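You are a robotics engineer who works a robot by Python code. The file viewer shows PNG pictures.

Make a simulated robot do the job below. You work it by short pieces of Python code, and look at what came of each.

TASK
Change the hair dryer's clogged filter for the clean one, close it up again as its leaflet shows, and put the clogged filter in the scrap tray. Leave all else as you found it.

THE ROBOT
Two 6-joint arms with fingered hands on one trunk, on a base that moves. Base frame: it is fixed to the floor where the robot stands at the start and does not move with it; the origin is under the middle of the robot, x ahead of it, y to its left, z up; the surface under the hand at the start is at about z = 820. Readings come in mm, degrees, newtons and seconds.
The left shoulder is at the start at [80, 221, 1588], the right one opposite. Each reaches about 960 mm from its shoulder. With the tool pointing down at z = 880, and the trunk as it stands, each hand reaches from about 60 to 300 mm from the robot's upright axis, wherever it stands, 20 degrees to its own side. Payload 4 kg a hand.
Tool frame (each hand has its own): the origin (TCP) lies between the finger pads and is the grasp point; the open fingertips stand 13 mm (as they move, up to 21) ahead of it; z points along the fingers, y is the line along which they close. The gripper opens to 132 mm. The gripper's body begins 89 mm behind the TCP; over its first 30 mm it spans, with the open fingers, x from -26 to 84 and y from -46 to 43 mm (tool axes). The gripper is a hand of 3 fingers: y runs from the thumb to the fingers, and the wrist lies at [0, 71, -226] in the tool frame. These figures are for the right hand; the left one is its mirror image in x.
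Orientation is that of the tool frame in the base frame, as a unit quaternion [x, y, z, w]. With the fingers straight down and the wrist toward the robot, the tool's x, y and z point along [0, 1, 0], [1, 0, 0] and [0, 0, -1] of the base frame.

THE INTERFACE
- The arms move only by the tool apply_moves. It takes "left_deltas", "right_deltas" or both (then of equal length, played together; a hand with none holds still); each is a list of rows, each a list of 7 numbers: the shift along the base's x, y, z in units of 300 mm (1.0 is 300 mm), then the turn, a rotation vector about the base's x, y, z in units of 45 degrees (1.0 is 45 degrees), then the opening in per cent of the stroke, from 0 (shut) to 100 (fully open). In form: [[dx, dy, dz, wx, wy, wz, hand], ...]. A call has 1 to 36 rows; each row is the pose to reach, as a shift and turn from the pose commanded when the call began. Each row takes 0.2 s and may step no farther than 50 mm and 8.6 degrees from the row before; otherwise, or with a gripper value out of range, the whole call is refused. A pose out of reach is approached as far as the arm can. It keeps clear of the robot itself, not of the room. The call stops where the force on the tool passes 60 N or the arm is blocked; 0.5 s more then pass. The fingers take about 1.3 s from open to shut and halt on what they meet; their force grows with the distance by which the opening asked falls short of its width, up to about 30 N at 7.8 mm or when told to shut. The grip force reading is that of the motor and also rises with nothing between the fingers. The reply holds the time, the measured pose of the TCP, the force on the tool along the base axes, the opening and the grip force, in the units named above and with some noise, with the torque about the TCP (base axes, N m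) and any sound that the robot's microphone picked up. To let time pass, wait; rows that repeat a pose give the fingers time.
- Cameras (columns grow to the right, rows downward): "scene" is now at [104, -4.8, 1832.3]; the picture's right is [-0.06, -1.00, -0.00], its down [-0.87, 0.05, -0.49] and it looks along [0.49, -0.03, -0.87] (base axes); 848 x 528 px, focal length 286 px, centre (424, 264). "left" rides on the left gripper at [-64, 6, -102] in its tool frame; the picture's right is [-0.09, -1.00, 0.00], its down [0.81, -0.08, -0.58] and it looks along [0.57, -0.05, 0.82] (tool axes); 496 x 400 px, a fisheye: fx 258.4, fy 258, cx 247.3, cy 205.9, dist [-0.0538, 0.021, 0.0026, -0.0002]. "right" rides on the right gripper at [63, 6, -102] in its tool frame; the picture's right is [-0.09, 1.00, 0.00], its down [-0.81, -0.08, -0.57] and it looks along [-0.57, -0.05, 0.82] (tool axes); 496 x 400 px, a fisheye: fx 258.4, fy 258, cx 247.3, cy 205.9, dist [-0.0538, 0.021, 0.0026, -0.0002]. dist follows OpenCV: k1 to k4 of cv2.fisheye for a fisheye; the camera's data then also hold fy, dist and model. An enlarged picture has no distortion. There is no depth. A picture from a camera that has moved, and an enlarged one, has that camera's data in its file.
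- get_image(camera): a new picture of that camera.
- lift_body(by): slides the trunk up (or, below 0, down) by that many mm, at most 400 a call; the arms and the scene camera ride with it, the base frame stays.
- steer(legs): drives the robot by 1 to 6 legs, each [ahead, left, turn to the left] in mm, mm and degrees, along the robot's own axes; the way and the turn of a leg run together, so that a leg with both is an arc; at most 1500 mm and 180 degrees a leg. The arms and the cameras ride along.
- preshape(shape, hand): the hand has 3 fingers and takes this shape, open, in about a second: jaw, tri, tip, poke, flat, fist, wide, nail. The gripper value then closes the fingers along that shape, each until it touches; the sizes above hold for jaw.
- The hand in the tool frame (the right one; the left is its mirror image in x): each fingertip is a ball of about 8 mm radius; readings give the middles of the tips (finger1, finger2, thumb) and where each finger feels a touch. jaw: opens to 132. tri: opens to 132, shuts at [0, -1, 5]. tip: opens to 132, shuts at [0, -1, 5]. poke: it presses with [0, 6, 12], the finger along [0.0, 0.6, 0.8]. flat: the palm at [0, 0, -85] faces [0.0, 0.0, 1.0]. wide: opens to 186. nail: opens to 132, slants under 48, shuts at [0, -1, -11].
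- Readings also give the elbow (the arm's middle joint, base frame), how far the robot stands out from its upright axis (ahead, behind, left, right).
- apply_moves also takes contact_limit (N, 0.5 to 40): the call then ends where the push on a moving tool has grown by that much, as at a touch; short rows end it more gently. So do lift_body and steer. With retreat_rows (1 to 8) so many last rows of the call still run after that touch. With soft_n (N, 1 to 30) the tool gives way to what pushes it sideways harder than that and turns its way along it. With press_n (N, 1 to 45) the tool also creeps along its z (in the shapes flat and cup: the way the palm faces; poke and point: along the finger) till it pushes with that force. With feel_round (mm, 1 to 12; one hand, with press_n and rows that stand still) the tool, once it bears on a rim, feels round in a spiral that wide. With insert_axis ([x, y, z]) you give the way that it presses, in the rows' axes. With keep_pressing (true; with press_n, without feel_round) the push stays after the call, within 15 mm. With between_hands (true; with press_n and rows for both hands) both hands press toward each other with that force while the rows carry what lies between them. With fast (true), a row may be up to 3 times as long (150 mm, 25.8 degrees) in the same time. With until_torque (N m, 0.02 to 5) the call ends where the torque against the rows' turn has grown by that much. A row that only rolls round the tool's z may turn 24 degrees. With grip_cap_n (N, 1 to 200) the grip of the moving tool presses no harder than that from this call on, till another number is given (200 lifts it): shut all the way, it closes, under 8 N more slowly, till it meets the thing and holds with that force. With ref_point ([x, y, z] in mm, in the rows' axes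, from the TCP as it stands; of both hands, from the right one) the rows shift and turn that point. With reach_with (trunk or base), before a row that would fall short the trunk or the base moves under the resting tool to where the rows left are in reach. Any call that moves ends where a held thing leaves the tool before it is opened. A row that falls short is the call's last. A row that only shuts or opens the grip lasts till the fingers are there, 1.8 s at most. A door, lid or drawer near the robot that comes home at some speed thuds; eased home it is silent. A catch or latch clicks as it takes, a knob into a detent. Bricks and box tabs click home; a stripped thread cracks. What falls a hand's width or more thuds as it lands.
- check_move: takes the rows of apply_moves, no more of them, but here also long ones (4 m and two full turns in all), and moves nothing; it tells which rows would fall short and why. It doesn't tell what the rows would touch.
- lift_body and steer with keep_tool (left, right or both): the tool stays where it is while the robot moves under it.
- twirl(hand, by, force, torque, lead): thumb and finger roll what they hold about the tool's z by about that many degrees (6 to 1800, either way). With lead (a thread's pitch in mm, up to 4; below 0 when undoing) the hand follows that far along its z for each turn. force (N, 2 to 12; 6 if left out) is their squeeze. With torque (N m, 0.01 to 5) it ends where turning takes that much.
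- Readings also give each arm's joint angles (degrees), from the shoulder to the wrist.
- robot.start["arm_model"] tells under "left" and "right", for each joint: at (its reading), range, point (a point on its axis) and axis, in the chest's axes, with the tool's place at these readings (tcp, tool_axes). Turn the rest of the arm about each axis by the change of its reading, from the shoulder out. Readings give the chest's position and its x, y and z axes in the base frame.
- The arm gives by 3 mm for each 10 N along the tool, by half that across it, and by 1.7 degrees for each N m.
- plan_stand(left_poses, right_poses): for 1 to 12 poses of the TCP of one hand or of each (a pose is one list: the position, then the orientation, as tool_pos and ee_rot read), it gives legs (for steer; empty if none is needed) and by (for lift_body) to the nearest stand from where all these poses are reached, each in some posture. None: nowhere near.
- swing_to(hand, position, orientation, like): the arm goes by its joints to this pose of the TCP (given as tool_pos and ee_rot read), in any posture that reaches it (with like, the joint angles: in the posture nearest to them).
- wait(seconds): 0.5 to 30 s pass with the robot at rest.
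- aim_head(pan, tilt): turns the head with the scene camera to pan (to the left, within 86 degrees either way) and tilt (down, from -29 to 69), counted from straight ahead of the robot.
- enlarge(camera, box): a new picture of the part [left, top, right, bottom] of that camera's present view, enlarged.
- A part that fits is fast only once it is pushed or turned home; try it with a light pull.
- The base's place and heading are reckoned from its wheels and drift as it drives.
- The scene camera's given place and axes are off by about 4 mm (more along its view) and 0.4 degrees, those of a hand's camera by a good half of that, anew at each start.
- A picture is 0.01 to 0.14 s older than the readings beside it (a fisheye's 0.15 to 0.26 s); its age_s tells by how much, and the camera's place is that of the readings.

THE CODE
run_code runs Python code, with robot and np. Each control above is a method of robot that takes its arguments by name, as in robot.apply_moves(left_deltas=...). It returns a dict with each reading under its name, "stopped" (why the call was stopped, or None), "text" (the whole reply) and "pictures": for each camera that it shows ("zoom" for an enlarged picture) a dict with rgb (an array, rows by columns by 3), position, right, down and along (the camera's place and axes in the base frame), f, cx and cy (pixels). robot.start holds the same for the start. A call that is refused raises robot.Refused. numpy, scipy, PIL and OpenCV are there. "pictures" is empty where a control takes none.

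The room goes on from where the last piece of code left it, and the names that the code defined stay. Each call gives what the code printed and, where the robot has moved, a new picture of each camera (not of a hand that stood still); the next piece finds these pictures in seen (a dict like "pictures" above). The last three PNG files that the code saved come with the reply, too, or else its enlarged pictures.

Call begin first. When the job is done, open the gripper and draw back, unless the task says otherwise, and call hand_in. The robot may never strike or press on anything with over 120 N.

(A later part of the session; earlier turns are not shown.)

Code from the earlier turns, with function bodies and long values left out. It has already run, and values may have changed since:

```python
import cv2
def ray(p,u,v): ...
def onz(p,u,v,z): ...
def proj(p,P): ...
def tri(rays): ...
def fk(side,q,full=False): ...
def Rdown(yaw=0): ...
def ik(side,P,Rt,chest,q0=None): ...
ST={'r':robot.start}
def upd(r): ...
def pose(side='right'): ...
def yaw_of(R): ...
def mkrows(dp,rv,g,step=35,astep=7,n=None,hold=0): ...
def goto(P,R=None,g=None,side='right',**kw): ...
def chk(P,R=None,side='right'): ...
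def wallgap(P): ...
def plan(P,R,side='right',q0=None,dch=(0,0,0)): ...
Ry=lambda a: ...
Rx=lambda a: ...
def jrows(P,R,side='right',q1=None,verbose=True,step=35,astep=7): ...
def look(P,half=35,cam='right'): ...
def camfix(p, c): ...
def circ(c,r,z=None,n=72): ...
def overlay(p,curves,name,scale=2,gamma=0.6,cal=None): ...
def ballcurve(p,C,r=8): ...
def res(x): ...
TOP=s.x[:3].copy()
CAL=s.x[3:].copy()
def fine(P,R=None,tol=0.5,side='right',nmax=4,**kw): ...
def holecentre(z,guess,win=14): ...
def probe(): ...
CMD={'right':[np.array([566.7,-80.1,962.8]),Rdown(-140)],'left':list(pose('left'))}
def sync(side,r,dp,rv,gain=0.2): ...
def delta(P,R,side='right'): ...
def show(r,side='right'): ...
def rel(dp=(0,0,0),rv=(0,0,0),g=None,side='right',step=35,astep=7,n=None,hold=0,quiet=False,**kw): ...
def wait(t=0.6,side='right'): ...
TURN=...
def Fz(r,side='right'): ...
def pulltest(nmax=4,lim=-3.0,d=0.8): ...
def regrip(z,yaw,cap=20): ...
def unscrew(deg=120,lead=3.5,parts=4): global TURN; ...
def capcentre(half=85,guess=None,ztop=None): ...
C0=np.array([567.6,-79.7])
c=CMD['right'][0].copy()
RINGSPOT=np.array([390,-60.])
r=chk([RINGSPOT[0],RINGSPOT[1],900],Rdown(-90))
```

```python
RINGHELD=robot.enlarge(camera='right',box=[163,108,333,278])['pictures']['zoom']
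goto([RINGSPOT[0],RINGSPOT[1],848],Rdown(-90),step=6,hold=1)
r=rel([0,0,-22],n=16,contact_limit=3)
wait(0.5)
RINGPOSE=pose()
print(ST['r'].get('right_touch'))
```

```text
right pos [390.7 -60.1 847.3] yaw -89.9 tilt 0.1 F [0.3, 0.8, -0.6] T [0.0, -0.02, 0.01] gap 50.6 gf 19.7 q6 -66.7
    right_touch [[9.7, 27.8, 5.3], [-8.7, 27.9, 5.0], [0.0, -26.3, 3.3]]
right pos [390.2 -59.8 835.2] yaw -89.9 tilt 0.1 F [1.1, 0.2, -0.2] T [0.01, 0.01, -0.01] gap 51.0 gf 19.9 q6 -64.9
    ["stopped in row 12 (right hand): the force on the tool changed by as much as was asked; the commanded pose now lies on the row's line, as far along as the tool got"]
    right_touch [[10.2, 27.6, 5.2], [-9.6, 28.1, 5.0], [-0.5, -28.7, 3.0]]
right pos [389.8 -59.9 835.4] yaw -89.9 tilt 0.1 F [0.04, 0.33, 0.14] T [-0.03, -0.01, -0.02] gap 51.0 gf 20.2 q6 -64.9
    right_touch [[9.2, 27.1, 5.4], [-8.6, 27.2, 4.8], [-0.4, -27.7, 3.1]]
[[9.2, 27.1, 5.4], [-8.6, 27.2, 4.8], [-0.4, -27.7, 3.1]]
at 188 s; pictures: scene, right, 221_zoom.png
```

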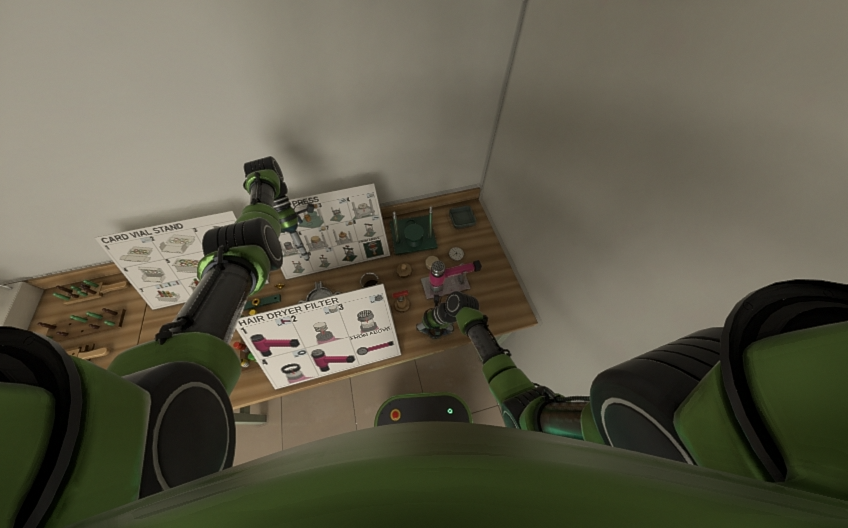

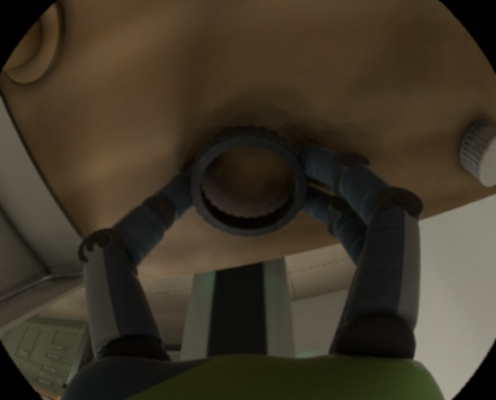

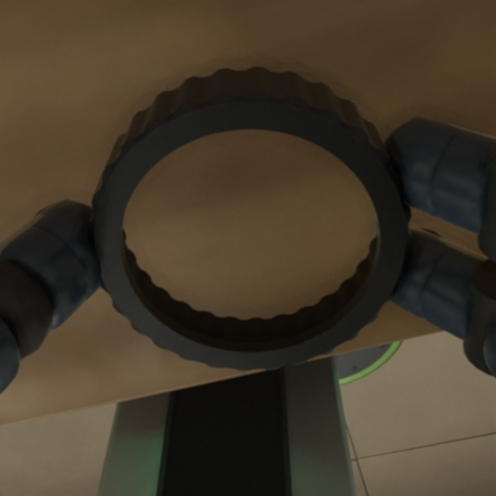

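```python
r=rel([0,0,-0.8],hold=3)
RINGPOSE=(CMD['right'][0].copy(),CMD['right'][1].copy())
rel(g=56,hold=2)
rel([0,0,50],step=15)
zring=look([390,-60,830],60)
goto([440,-75,1015],Rdown(-90))
goto([630,-80,1015],Rdown(-90))
zc1=look(TOP-[0,0,20],60)
zs=robot.enlarge(camera='scene', box=[418,255,458,295])['pictures']['zoom']
```

```text
right pos [389.9 -59.5 835. ] yaw -89.9 tilt 0.1 F [-0.09, 0.52, 1.05] T [-0.04, 0.02, 0.0] gap 50.6 gf 19.9 q6 -64.8
    right_touch [[10.0, 27.3, 4.9], [-8.6, 28.2, 4.6], [0.3, -27.8, 3.3]]
right pos [389.7 -60.2 835.2] yaw -89.9 tilt 0.2 F [-0.06, 0.06, 1.63] T [-0.14, -0.01, 0.01] gap 74.7 gf 0.1 q6 -64.9
    right_touch [[12.4, 49.2, 14.3], [-10.8, 47.8, 14.1], None]
right pos [388.3 -59.9 882.6] yaw -89.9 tilt 0.3 F [0.0, -0.1, 0.6] T [0.0, 0.01, 0.0] gap 72.4 gf 0.1 q6 -71.4
right pos [ 441.6  -74.7 1015.2] yaw -89.9 tilt 0.2 F [-0.5, 0.0, 1.0] T [0.01, 0.02, 0.02] gap 72.4 gf 0.1 q6 -91.2
right pos [ 631.4  -82.1 1014.2] yaw -90.5 tilt 0.3 F [-0.2, 0.2, 0.1] T [0.03, 0.02, -0.01] gap 72.4 gf 0.1 q6 -85.8
at 196 s; pictures: scene, right, 230_zoom.png, 234_zoom.png, 235_zoom.png
```

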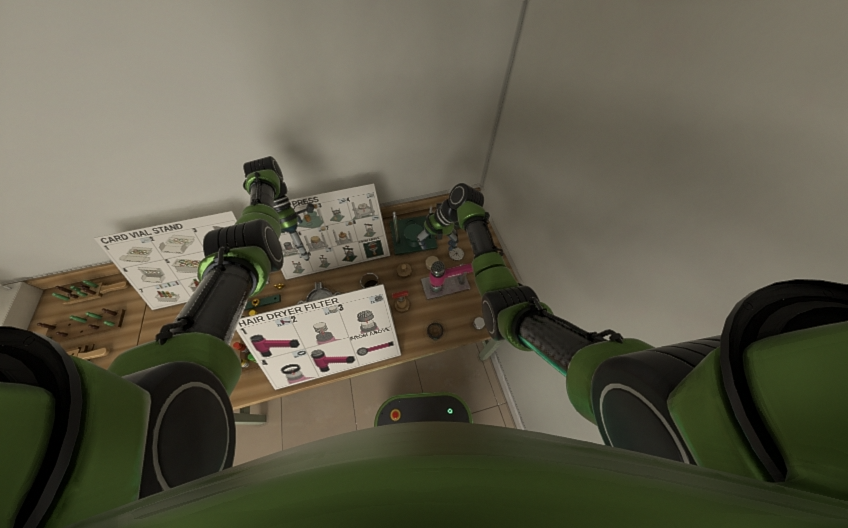

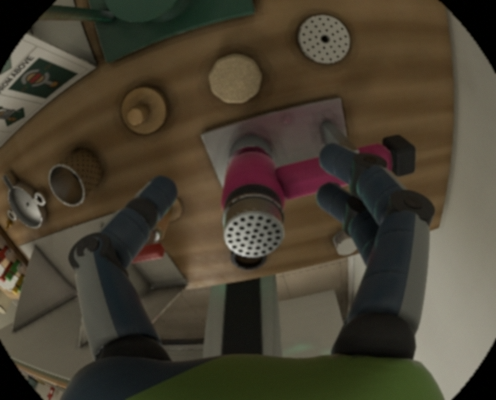

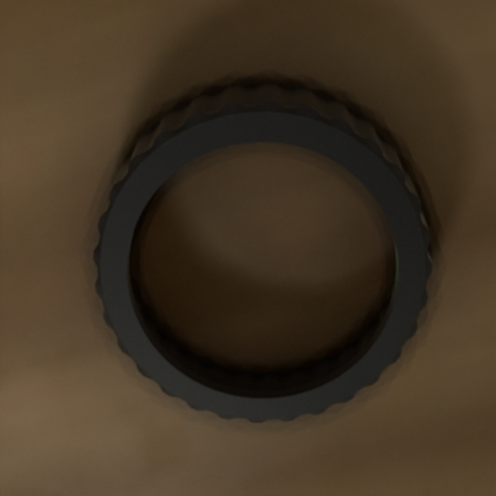

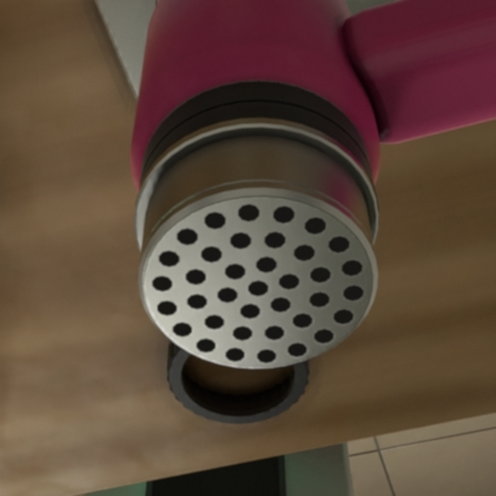

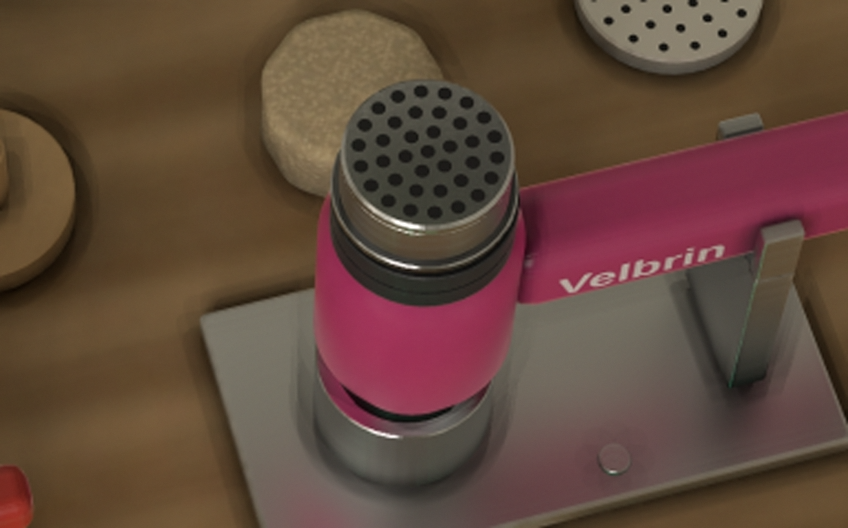

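```python
zz=camfix(zc1,CAL); uv=holecentre(zc1,(258,288),9); print(uv,onz(zz,*uv,TOP[2]))
goto([C0[0],C0[1],1000],Rdown(-90),hold=1)
x1,z1=capcentre(70)
goto([C0[0],C0[1],1000],Rdown(-140),hold=1)
x2,z2=capcentre(70)
def holeuv(z,x,ztop=None): return holecentre(z,proj(camfix(z,CAL),[x[0],x[1],TOP[2] if ztop is None else ztop])[0],12)
print(tri([ray(zz,*uv),ray(camfix(z1,CAL),*holeuv(z1,x1)),ray(camfix(z2,CAL),*holeuv(z2,x2))]))
c=onz(zz,*uv,TOP[2])
overlay(zc1,[circ(c,23),circ(c,25.5,TOP[2]-19),circ(c,25.5,TOP[2]-21),circ(c,26,TOP[2]-32)],'o1.png')
```

```text
(np.float64(257.8092367697899), np.float64(287.8618916762698)) [568.1 -81.1 978.4]
right pos [567.1 -80.3 999.3] yaw -90.3 tilt 0.1 F [-0.3, 0.2, -0.1] T [0.01, 0.0, -0.01] gap 72.4 gf 0.1 q6 -87.8
   cap centre [567.2 -80.4] outer fit [567.2 -80.4  18.5] n 37 18 hand [567.1 -80.3 999.3]
right pos [567.  -80.1 998.3] yaw -140.1 tilt 0.3 F [0.8, 0.2, 0.3] T [-0.01, -0.03, 0.02] gap 72.4 gf 0.0 q6 -61.8
   cap centre [569.5 -80.9] outer fit [569.5 -80.9  18.4] n 37 18 hand [567.  -80.1 998.3]
(array([569. , -81. , 979.6]), [0.2229489445032367, 1.1183264851632566, 0.9119229422171117])
at 200 s; pictures: scene, right, o1.png
```

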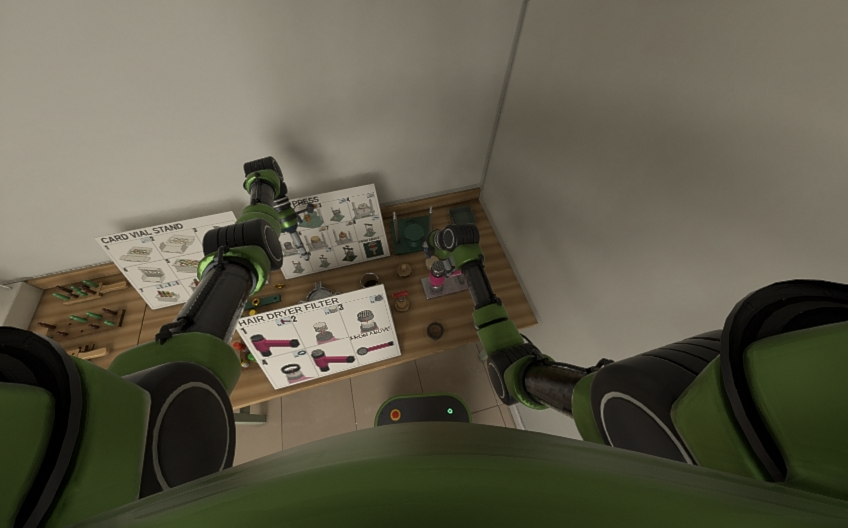

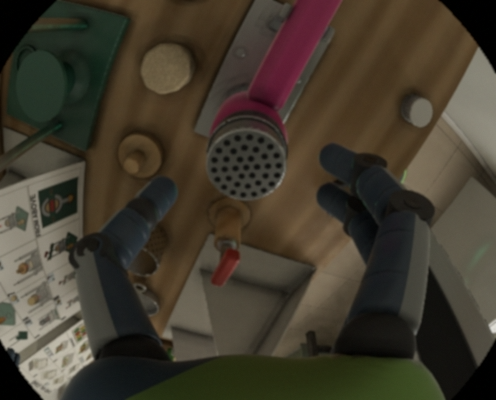

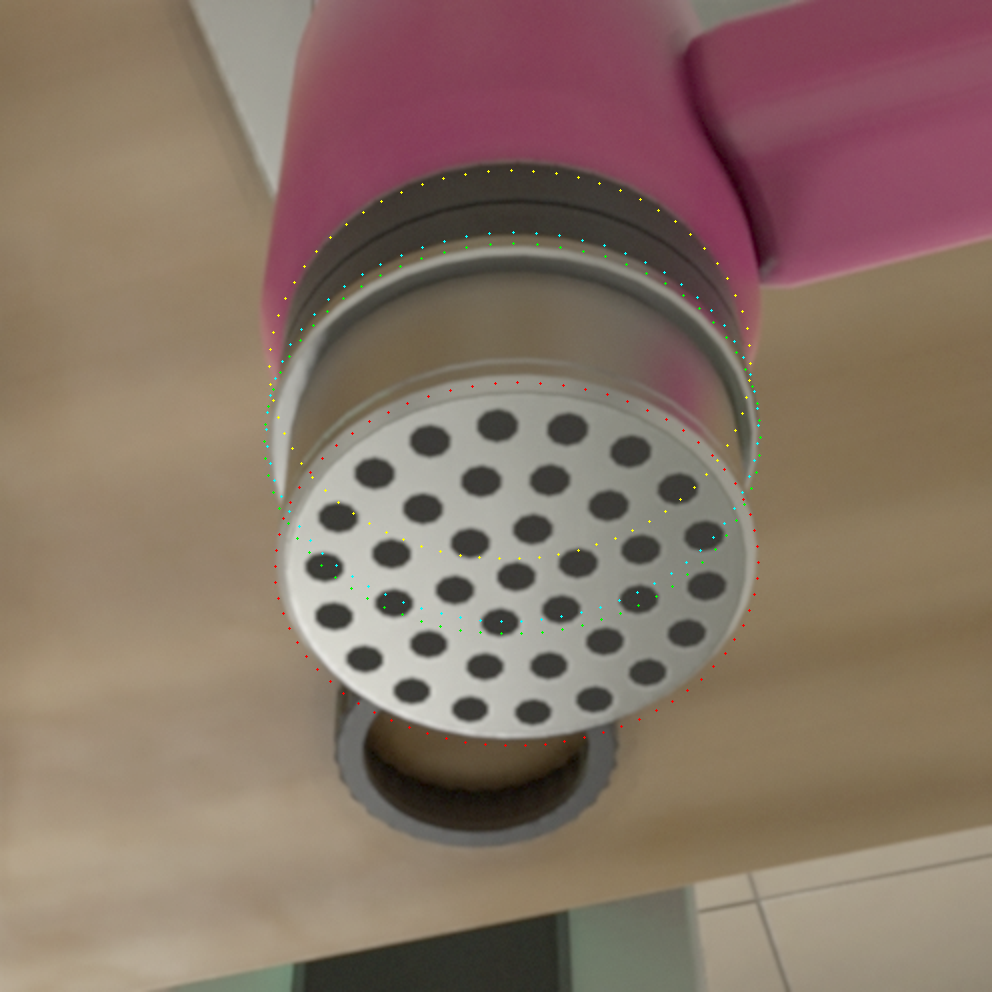

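```python
C1=np.array([568.2,-80.6])
goto([C1[0],C1[1],1000],Rdown(-90),g=48,hold=1)
goto([C1[0],C1[1],976],Rdown(-90),step=6,hold=1)
r=rel(g=0,hold=3,grip_cap_n=10)
CAPPOSE=(CMD['right'][0].copy(),pose()[0]); print(CAPPOSE)
CAPSEAT=robot.enlarge(camera='right',box=[163,108,333,278])['pictures']['zoom']
r=rel([0,0,6],n=4,hold=2,contact_limit=5)
if not r['stopped']: r=rel([0,0,34],n=10,hold=2,contact_limit=5)
CAPHELD=robot.enlarge(camera='right',box=[163,108,333,278])['pictures']['zoom']
zs=robot.enlarge(camera='scene', box=[410,240,490,300])
```

```text
right pos [568.4 -80.3 998.3] yaw -89.9 tilt 0.3 F [0.0, 0.5, 0.1] T [0.0, 0.01, 0.02] gap 62.5 gf 0.1 q6 -87.9
right pos [568.2 -80.2 974.9] yaw -89.9 tilt 0.2 F [0.4, 0.2, -0.3] T [-0.01, 0.03, -0.03] gap 62.5 gf 0.1 q6 -84.7
right pos [568.  -80.1 974.8] yaw -89.9 tilt 0.3 F [0.05, -0.09, 0.05] T [0.02, 0.01, 0.01] gap 38.9 gf 9.8 q6 -84.7
    right_touch [[8.9, 21.0, 5.0], [-9.2, 21.2, 5.2], [-0.8, -21.3, 3.3]]
(array([568.2, -80.5, 975.8]), array([568. , -80.1, 974.8]))
right pos [568.2 -81.3 982.3] yaw -89.9 tilt 0.3 F [-0.45, 0.03, -0.01] T [-0.04, -0.03, 0.01] gap 38.9 gf 10.4 q6 -85.5
    right_touch [[8.7, 21.9, 5.6], [-9.4, 20.9, 4.8], [0.3, -21.0, 2.9]]
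right pos [ 568.6  -82.3 1014.5] yaw -89.9 tilt 0.3 F [0.0, 0.32, -0.18] T [0.0, 0.0, -0.02] gap 38.9 gf 9.9 q6 -90.0
    right_touch [[9.8, 22.2, 5.1], [-8.8, 21.1, 5.6], [0.7, -21.4, 2.9]]
at 209 s; pictures: scene, right, 247_zoom.png, 250_zoom.png, 251_zoom.png
```

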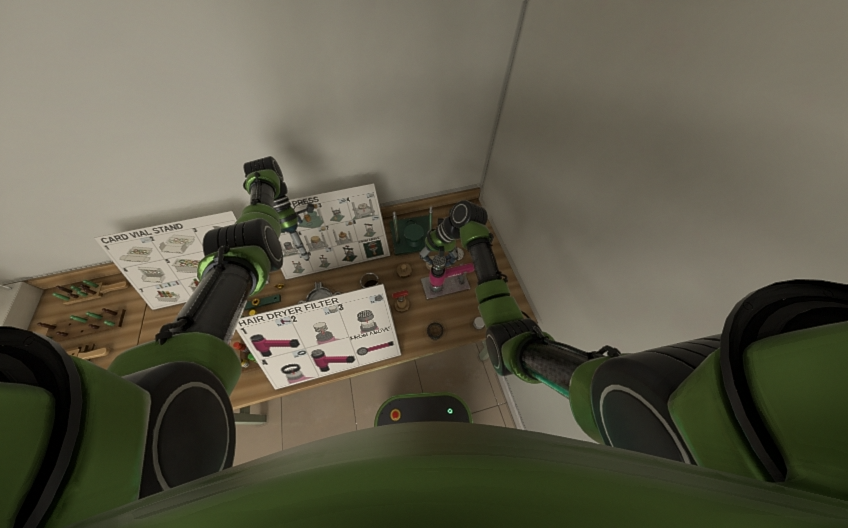

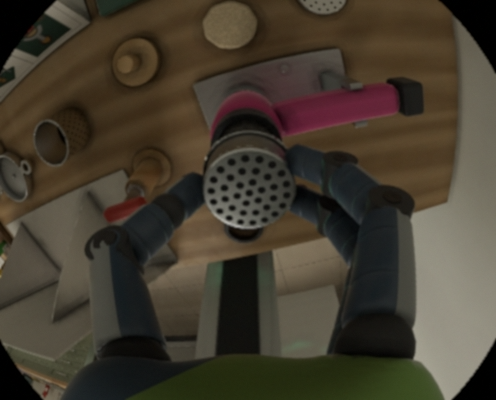

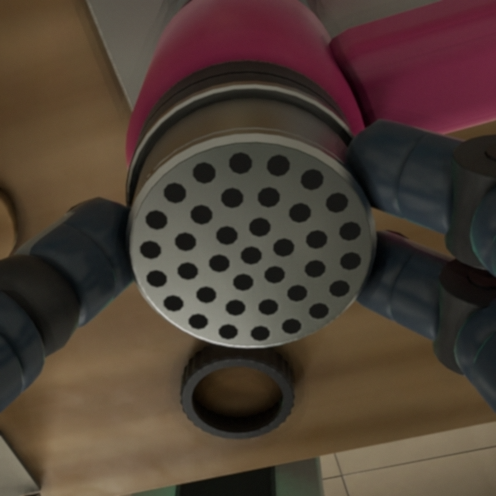

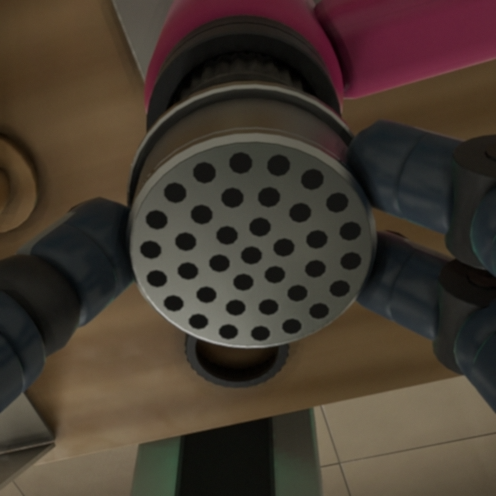

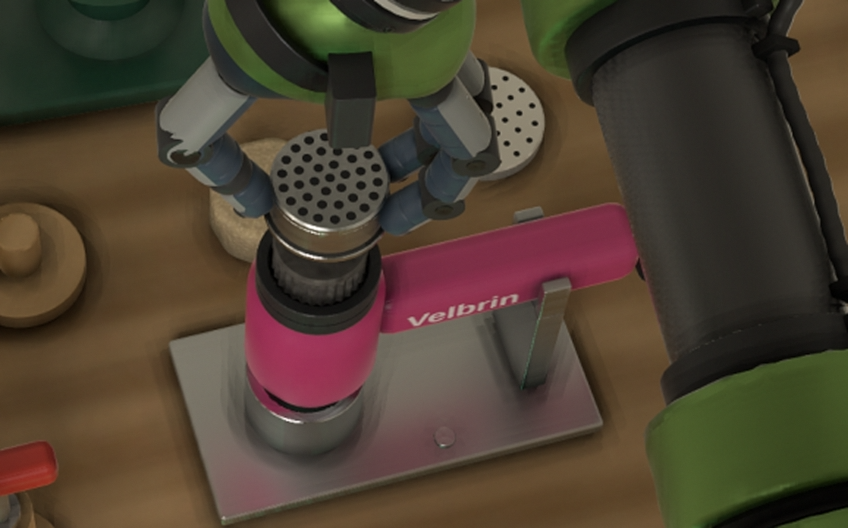

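```python
CAPSPOT=np.array([448,-145.])
goto([CAPSPOT[0],CAPSPOT[1],1015],Rdown(-90),step=25)
zs=robot.enlarge(camera='scene', box=[418,255,458,295])['pictures']['zoom']; SF=zs
goto([CAPSPOT[0],CAPSPOT[1],900],Rdown(-90),step=25)
goto([CAPSPOT[0],CAPSPOT[1],852],Rdown(-90),step=15,hold=1)
r=rel([0,0,-20],n=16,contact_limit=3)
wait(0.5)
z=robot.enlarge(camera='right',box=[163,108,333,278])
```

```text
right pos [ 448.5 -143.  1017. ] yaw -89.9 tilt 0.3 F [-0.1, 0.1, -0.4] T [-0.01, -0.02, 0.0] gap 38.9 gf 9.9 q6 -98.0
    right_touch [[9.5, 21.5, 4.9], [-9.3, 21.3, 5.2], [-0.3, -21.1, 3.0]]
right pos [ 447.6 -145.3  899. ] yaw -89.9 tilt 0.2 F [0.4, 0.6, -0.7] T [0.03, 0.01, 0.0] gap 38.9 gf 10.0 q6 -83.3
    right_touch [[9.7, 22.2, 4.4], [-8.8, 21.1, 5.0], [-0.3, -21.3, 2.9]]
right pos [ 448.1 -144.6  851.1] yaw -89.9 tilt 0.2 F [0.1, -0.6, 0.1] T [0.01, 0.02, 0.02] gap 38.9 gf 9.5 q6 -76.8
    right_touch [[8.7, 22.1, 4.6], [-8.7, 21.0, 5.4], [-0.2, -21.4, 3.2]]
right pos [ 446.6 -145.6  837.1] yaw -89.9 tilt 0.2 F [-0.2, -0.1, 0.6] T [-0.05, 0.02, 0.0] gap 39.6 gf 9.9 q6 -74.6
    ["stopped in row 16 (right hand): the force on the tool changed by as much as was asked; the commanded pose now lies on the row's line, as far along as the tool got"]
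    right_touch [[9.4, 20.8, 4.6], [-9.1, 20.9, 5.0], [-0.1, -21.8, 3.1]]
right pos [ 446.3 -145.6  837.2] yaw -89.9 tilt 0.3 F [0.32, 0.02, 0.43] T [-0.02, 0.01, -0.01] gap 39.6 gf 10.0 q6 -74.6
    right_touch [[8.4, 21.0, 5.0], [-8.7, 21.1, 5.4], [0.2, -21.1, 3.0]]
at 218 s; pictures: scene, right, 254_zoom.png, 259_zoom.png
```

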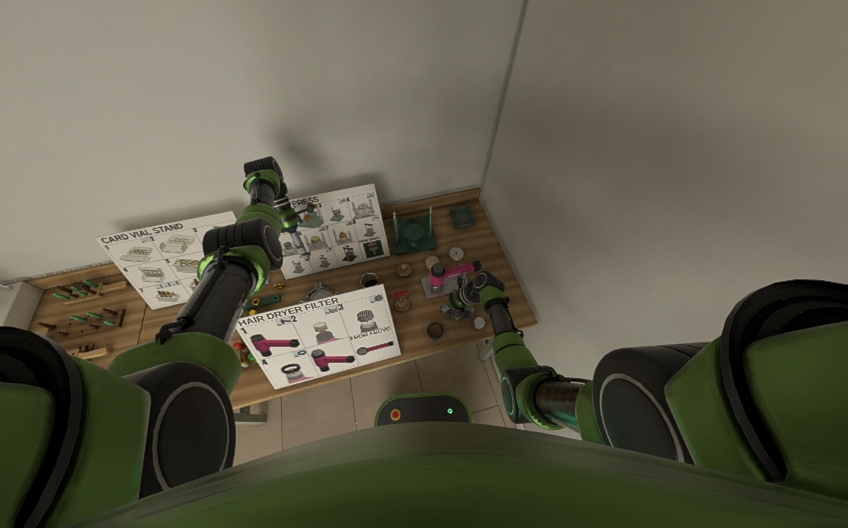

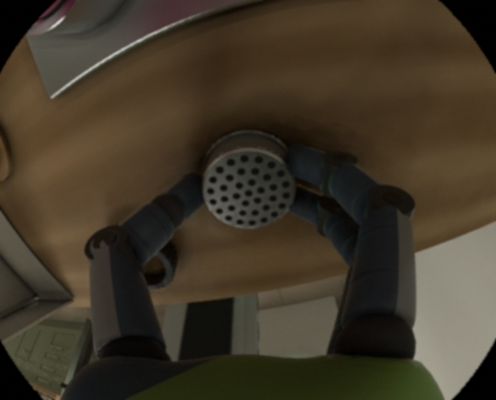

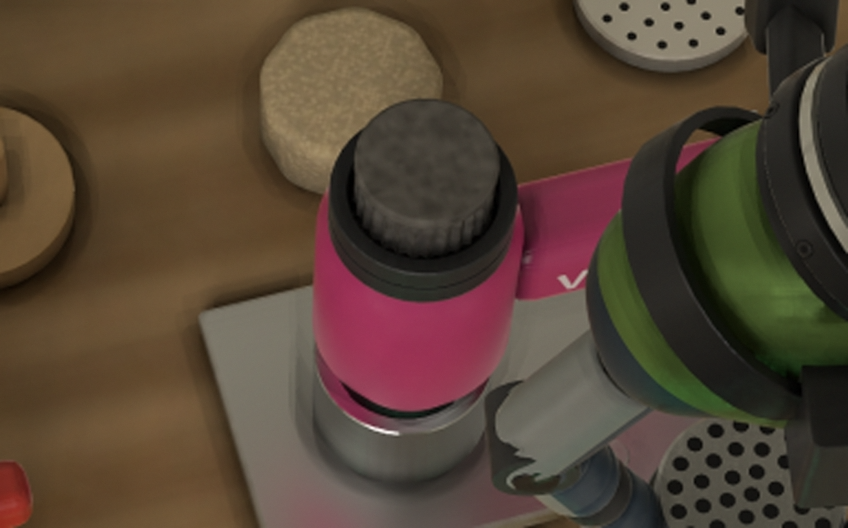

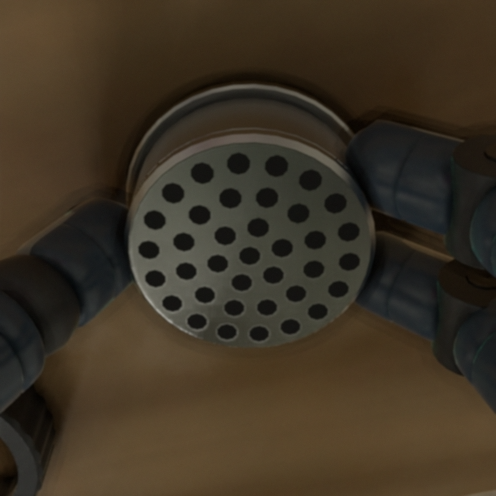

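```python
CAPDOWN=CMD['right'][0].copy()
rel(g=45,hold=2)
rel([0,0,30],step=10)
goto([450,-140,1015],Rdown(-90))
goto([630,-80,1010],Rdown(-90))
zf1=look(TOP-[0,0,15],55)
goto([C1[0],C1[1],1005],Rdown(-140),hold=1)
zf2=look(TOP-[0,0,12],60)
goto([C1[0],C1[1],1005],Rdown(-90),hold=1)
zf3=look(TOP-[0,0,12],60)
cs=[circ(np.r_[C1,974],18.7),circ(np.r_[C1,958.5],25.3),circ(np.r_[C1,958.5],21)]
overlay(zf1,cs,'o1.png',gamma=.5);overlay(zf2,cs,'o2.png',gamma=.5);overlay(zf3,cs,'o3.png',gamma=.5)
```

```text
right pos [ 447.2 -145.2  836.5] yaw -89.9 tilt 0.3 F [-0.03, 0.04, 0.24] T [0.02, 0.02, 0.04] gap 58.5 gf 0.1 q6 -74.5
right pos [ 448.5 -145.9  865.8] yaw -89.9 tilt 0.2 F [-0.5, 0.2, 1.5] T [-0.01, 0.02, -0.02] gap 58.5 gf 0.1 q6 -78.9
right pos [ 451.1 -139.6 1014.4] yaw -89.9 tilt 0.2 F [-0.5, -0.5, 1.1] T [-0.03, 0.01, -0.03] gap 58.5 gf 0.2 q6 -97.6
right pos [ 631.2  -80.  1008.7] yaw -90.5 tilt 0.1 F [-0.2, -0.3, -1.7] T [0.01, -0.02, 0.0] gap 58.5 gf 0.1 q6 -85.3
right pos [ 568.8  -79.7 1005.5] yaw -140.1 tilt 0.4 F [0.1, 0.0, 0.7] T [0.01, 0.0, -0.01] gap 58.5 gf 0.0 q6 -62.2
right pos [ 568.7  -79.5 1005.1] yaw -90.2 tilt 0.3 F [-0.4, 0.3, -0.1] T [0.02, 0.0, -0.03] gap 58.5 gf 0.0 q6 -88.3
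at 228 s; pictures: scene, right, o1.png, o2.png, o3.png
```

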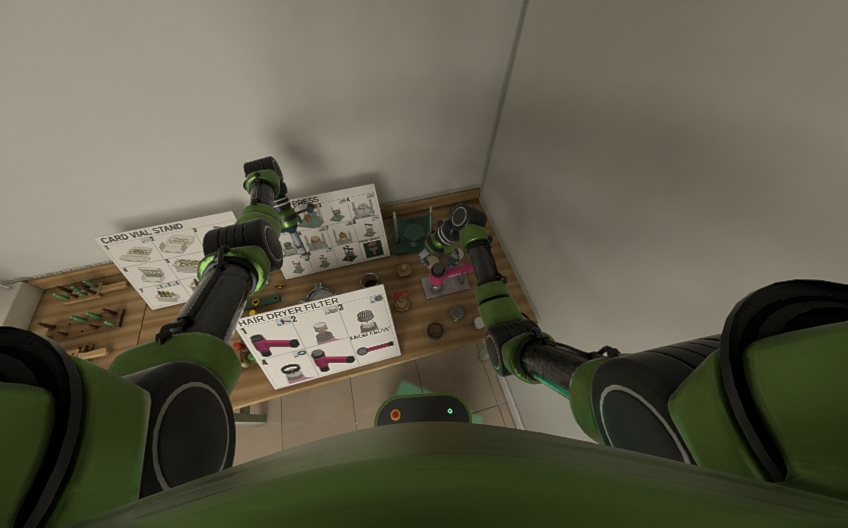

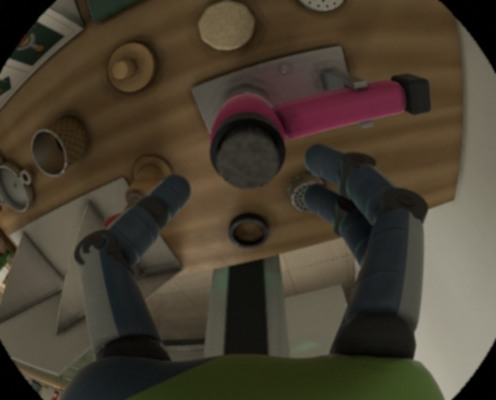

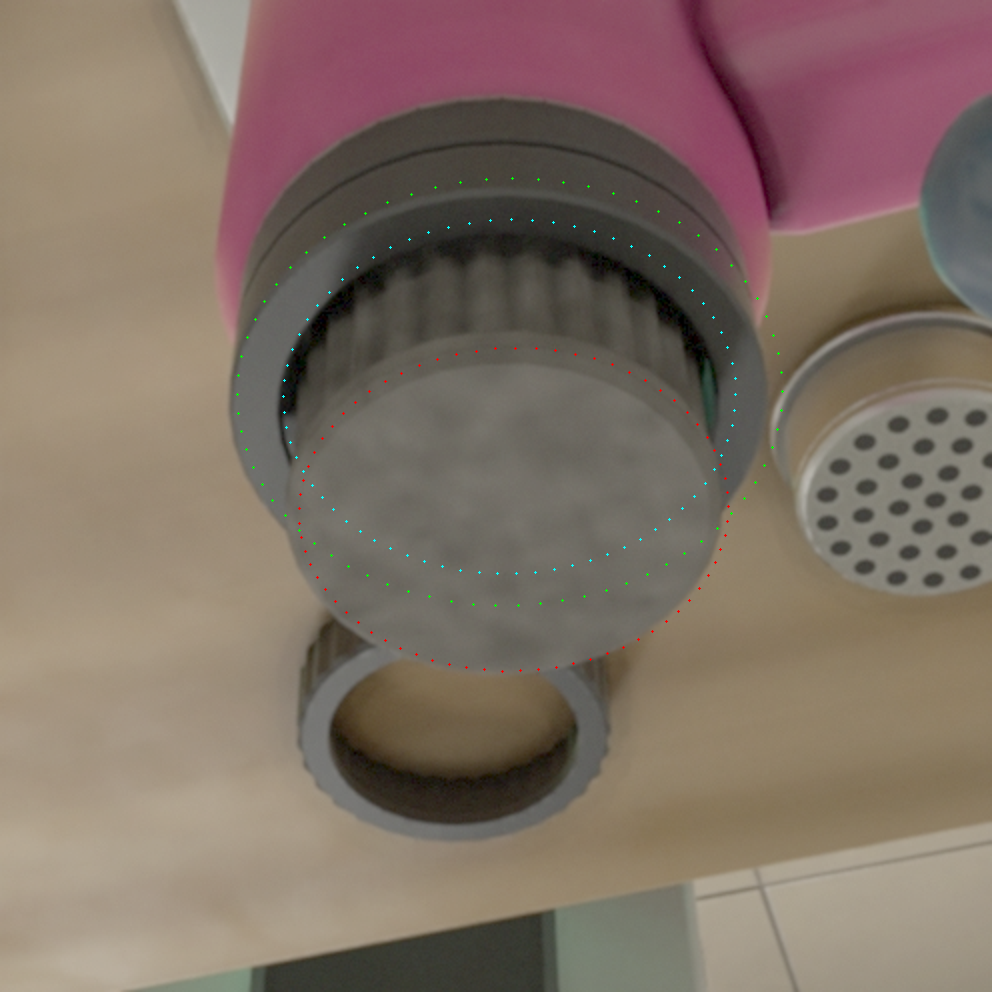

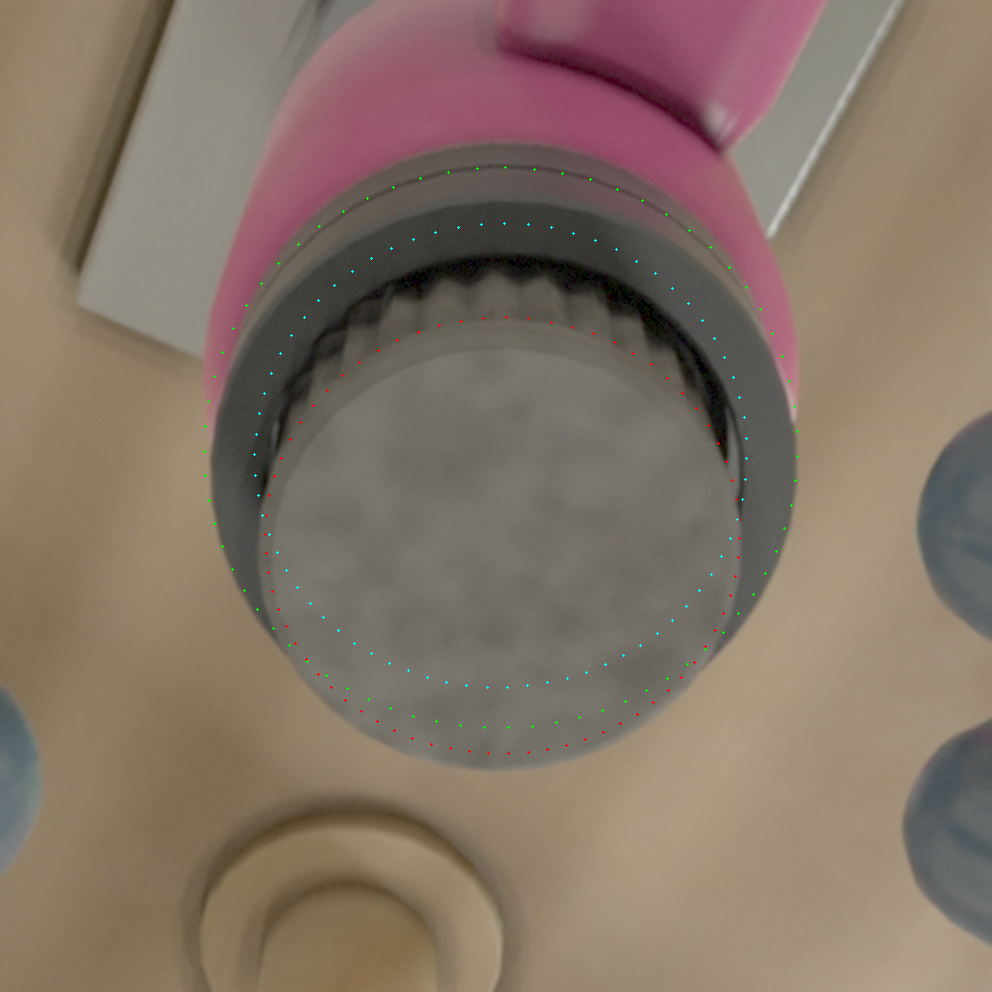

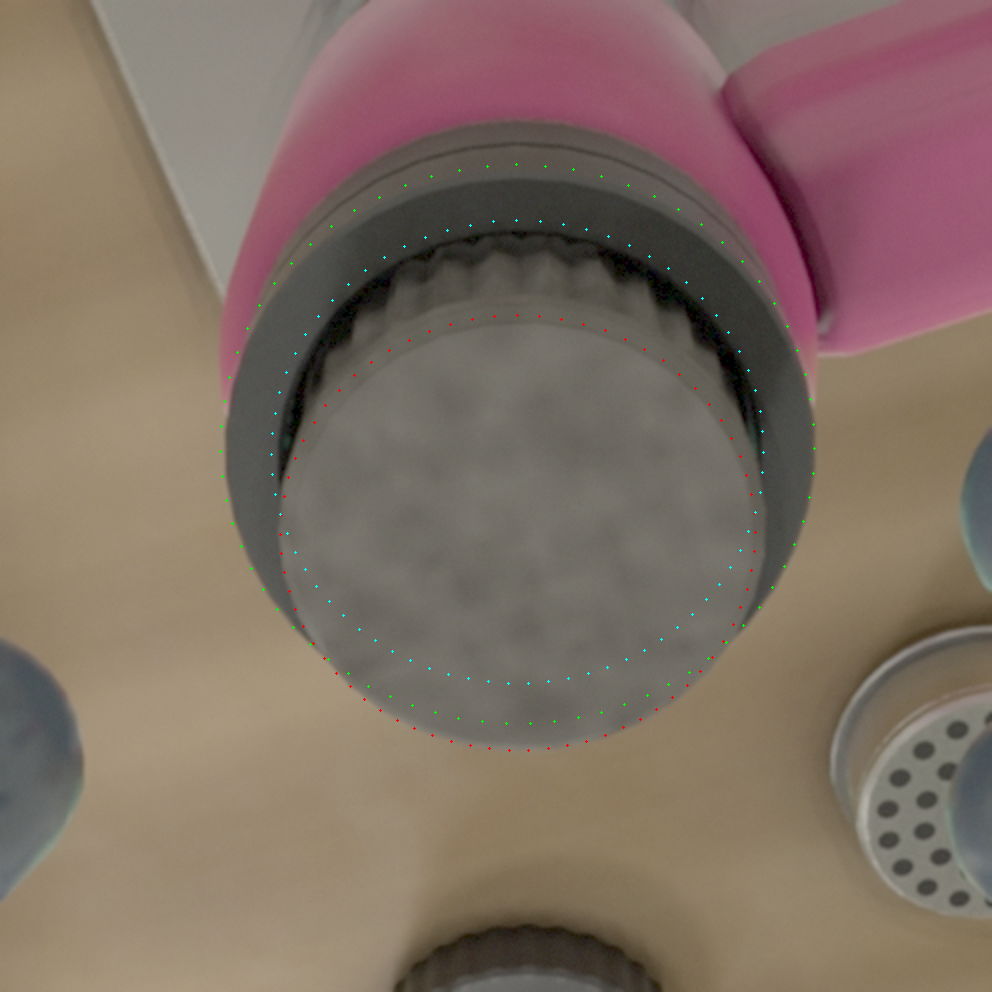

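```python
C1=np.array([568.0,-80.2])
goto([C1[0],C1[1],985],Rdown(-90),g=42,step=8,hold=1)
goto([C1[0],C1[1],974.5],Rdown(-90),step=4,hold=1,contact_limit=4)
r=rel(g=0,hold=4,grip_cap_n=8)
FILPOSE=(CMD['right'][0].copy(),pose()[0]); print(FILPOSE)
FILSEAT=robot.enlarge(camera='right',box=[163,108,333,278])['pictures']['zoom']
r=rel([0,0,6],n=4,hold=2,contact_limit=5)
if not r['stopped']: r=rel([0,0,30],n=10,hold=2,contact_limit=5)
FILHELD=robot.enlarge(camera='right',box=[163,108,333,278])['pictures']['zoom']
zs=robot.enlarge(camera='scene', box=[410,240,490,300])
```

```text
right pos [569.8 -80.5 984.7] yaw -90.3 tilt 0.1 F [0.5, 0.8, -0.4] T [-0.03, 0.0, 0.0] gap 55.5 gf 0.1 q6 -85.7
right pos [567.9 -79.8 974.2] yaw -90.3 tilt 0.2 F [0.6, 0.0, 0.2] T [-0.04, 0.01, 0.01] gap 55.5 gf 0.1 q6 -84.4
right pos [567.8 -79.8 974. ] yaw -90.3 tilt 0.2 F [-0.08, 0.19, 0.26] T [-0.03, 0.0, -0.04] gap 31.1 gf 7.9 q6 -84.4
    right_touch [[9.5, 16.7, 5.3], [-9.0, 17.4, 5.2], [0.4, -18.4, 4.6]]
(array([568. , -80.1, 974.4]), array([567.8, -79.8, 974. ]))
right pos [568.2 -80.4 981.1] yaw -90.3 tilt 0.2 F [-0.15, 0.28, -0.52] T [0.0, 0.03, -0.01] gap 31.1 gf 8.4 q6 -85.1
    right_touch [[8.4, 17.0, 5.1], [-9.2, 17.2, 4.8], [-0.7, -17.7, 4.7]]
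right pos [ 568.3  -79.8 1009.8] yaw -90.3 tilt 0.2 F [-0.09, 0.11, -0.18] T [-0.01, -0.01, -0.01] gap 31.1 gf 7.8 q6 -89.0
    right_touch [[9.7, 16.4, 5.0], [-8.7, 17.6, 4.8], [0.6, -17.6, 3.7]]
at 236 s; pictures: scene, right, 277_zoom.png, 280_zoom.png, 281_zoom.png
```

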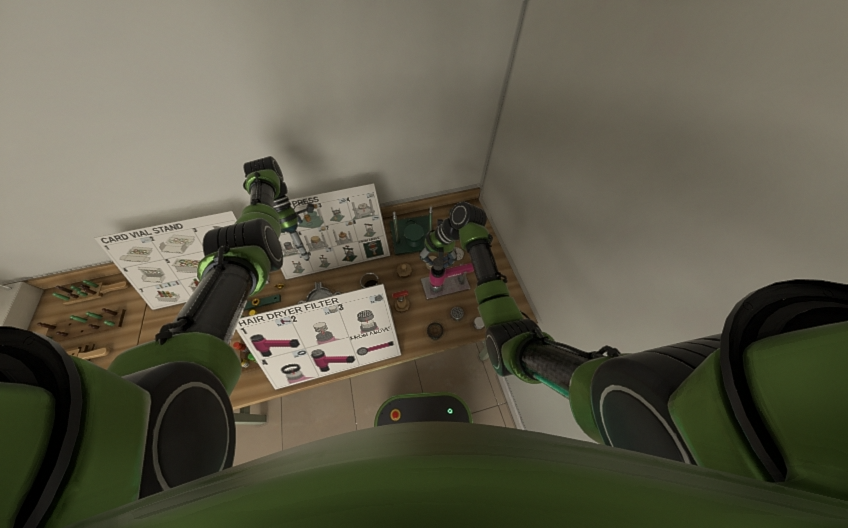

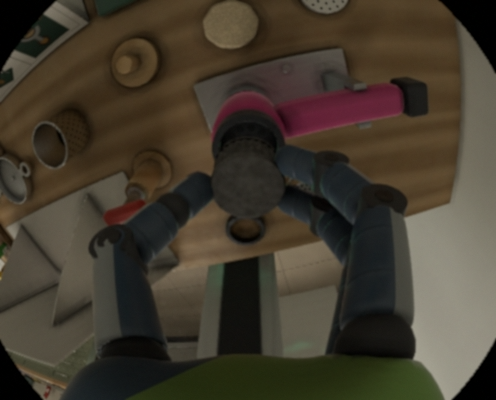

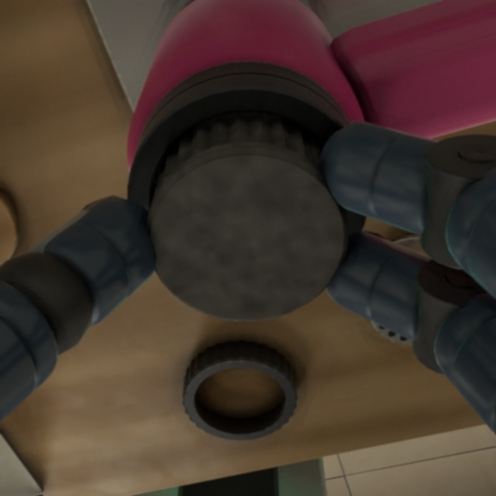

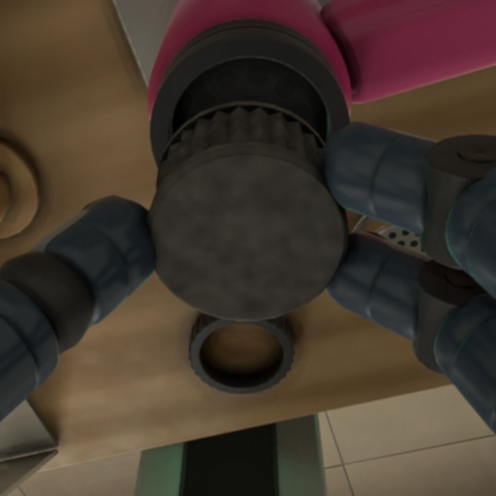

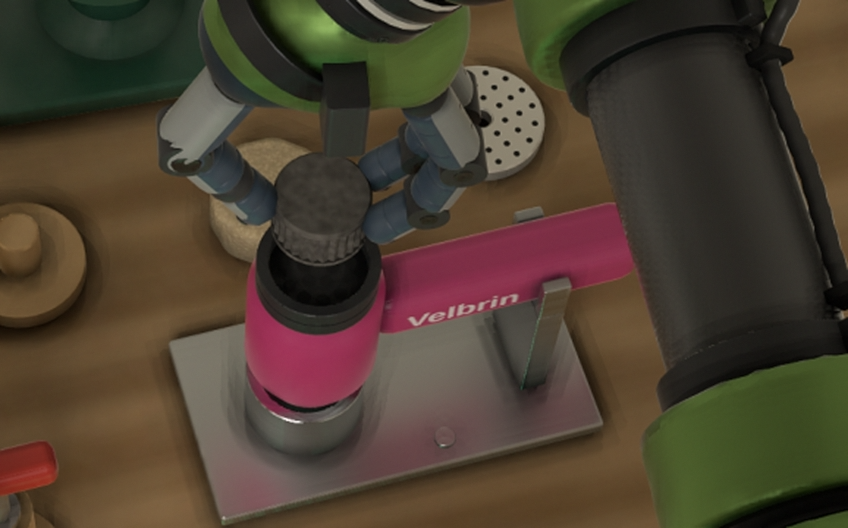

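```python
OLDSPOT=np.array([476,-272.])
plan([OLDSPOT[0],OLDSPOT[1],1010],Rdown(-90)); plan([OLDSPOT[0],OLDSPOT[1],840],Rdown(-90))
r=chk([OLDSPOT[0],OLDSPOT[1],1010],Rdown(-90))
if 'short' not in r['text']:
    goto([OLDSPOT[0],OLDSPOT[1],1010],Rdown(-90),step=25)
    SE=robot.enlarge(camera='scene', box=[418,255,458,295])['pictures']['zoom']
    goto([OLDSPOT[0],OLDSPOT[1],900],Rdown(-90),step=25)
    goto([OLDSPOT[0],OLDSPOT[1],860],Rdown(-90),step=15,hold=1)
    r=rel([0,0,-26],n=20,contact_limit=3)
    wait(0.5)
    z=robot.enlarge(camera='right',box=[163,108,333,278])
```

```text
q [  17.3    5.     0.    94.    40.2 -108.2   82.6] err 0.0 wall [286.4 230.3 117.3 161.3] wrist [ 476.2 -342.7 1235.6]
q [ 17.4  11.4   0.   56.5  38.1 -83.8  63. ] err 0.0 wall [266.5 223.5 117.3 161.3] wrist [ 476.1 -342.7 1065.6]
every row is in reach
right fingertips at the last pose, as now bent (base frame): [[487.0, -295.0, 1005.0], [463.0, -295.0, 1005.0], [475.0, -247.0, 1006.0]]
right pos [ 477.1 -271.7 1009.9] yaw -89.8 tilt 0.3 F [-0.3, 0.2, 0.0] T [0.01, -0.01, -0.04] gap 31.0 gf 7.9 q6 -108.6
    right_touch [[9.2, 16.9, 4.8], [-8.8, 17.1, 5.2], [-0.1, -18.4, 4.0]]
right pos [ 473.7 -271.2  900.6] yaw -89.8 tilt 0.3 F [0.8, 0.4, -0.4] T [-0.01, -0.01, -0.01] gap 31.0 gf 7.9 q6 -94.2
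    right_touch [[9.0, 16.4, 5.2], [-8.7, 17.9, 4.2], [0.7, -17.7, 3.8]]
right pos [ 475.7 -271.9  860.3] yaw -90.2 tilt 0.2 F [0.3, 1.1, 0.2] T [0.01, 0.02, 0.01] gap 31.0 gf 8.2 q6 -87.5
    right_touch [[9.5, 16.6, 5.0], [-9.7, 17.0, 5.1], [0.0, -18.1, 4.5]]
right pos [ 476.6 -272.2  844.3] yaw -90.2 tilt 0.1 F [0.1, -0.5, 1.6] T [-0.06, 0.03, 0.0] gap 31.0 gf 7.9 q6 -84.9
    ["stopped in row 15 (right hand): the force on the tool changed by as much as was asked; the commanded pose now lies on the row's line, as far along as the tool got"]
    right_touch [[8.4, 17.1, 5.7], [-9.1, 17.2, 4.8], [0.2, -17.5, 3.7]]
right pos [ 476.4 -272.1  844.4] yaw -90.2 tilt 0.2 F [-0.12, 0.02, 0.47] T [-0.03, -0.01, 0.0] gap 31.0 gf 8.2 q6 -84.9
    right_touch [[8.9, 17.6, 4.6], [-8.0, 16.8, 4.7], [-0.4, -18.6, 4.0]]
at 245 s; pictures: scene, right, 285_zoom.png, 290_zoom.png
```

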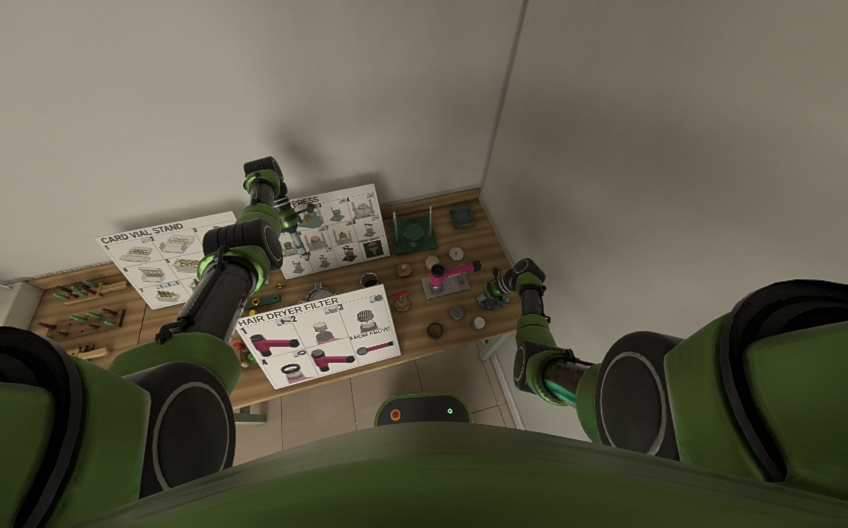

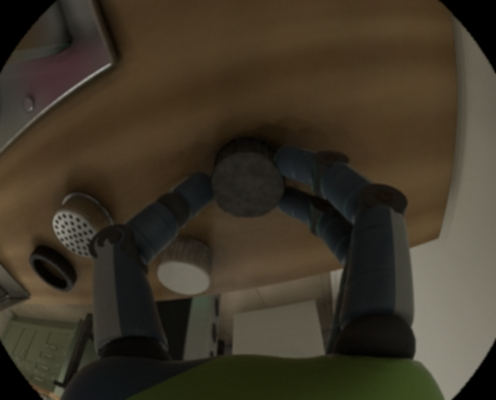

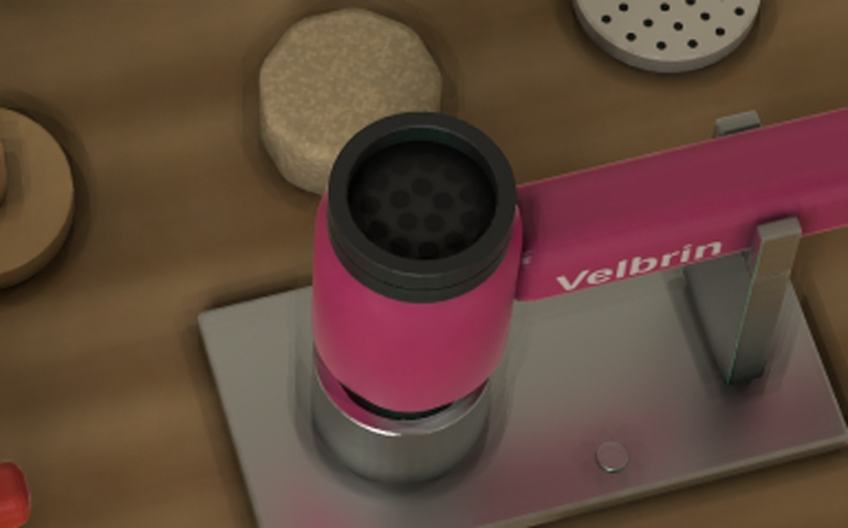

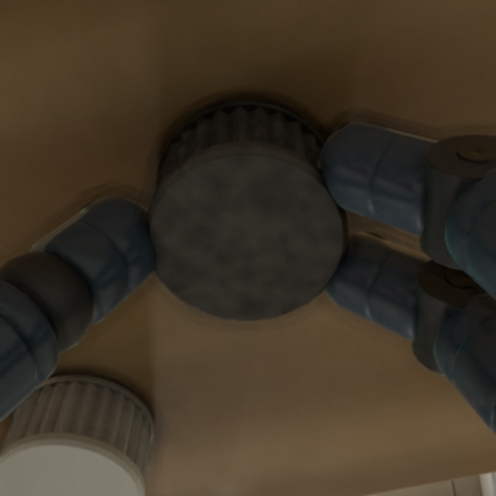

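```python
OLDDOWN=CMD['right'][0].copy()
rel(g=40,hold=2)
rel([0,0,45],step=10)
goto([412,-221,880],Rdown(-90),g=44,hold=1)
def rectify(z,c,zp,half=32,res=0.15):
    zz=camfix(z,CAL); xs=np.arange(-half,half,res); X,Y=np.meshgrid(xs+c[0],xs+c[1])
    uv=proj(zz,np.stack([X.ravel(),Y.ravel(),np.full(X.size,zp)],1)).astype(np.float32)
    return cv2.remap(z['rgb'],uv[:,0].reshape(X.shape),uv[:,1].reshape(X.shape),cv2.INTER_LINEAR)
zn=look([412,-221,840],60)
overlay(zn,[circ([412,-221,844.8],19),circ([412,-221,820.5],19)],'o1.png',gamma=.7)
```

```text
right pos [ 476.5 -272.2  844.3] yaw -90.2 tilt 0.2 F [0.01, 0.0, 0.24] T [0.0, -0.01, 0.0] gap 52.1 gf 0.0 q6 -84.9
right pos [ 475.5 -271.4  889. ] yaw -90.2 tilt 0.2 F [0.8, 0.2, 0.7] T [0.01, -0.02, -0.02] gap 52.1 gf 0.0 q6 -92.1
right pos [ 411.3 -220.9  878.9] yaw -89.9 tilt 0.2 F [0.0, -0.6, 1.2] T [0.05, -0.04, 0.01] gap 57.7 gf 0.1 q6 -89.1
at 249 s; pictures: scene, right, o1.png
```

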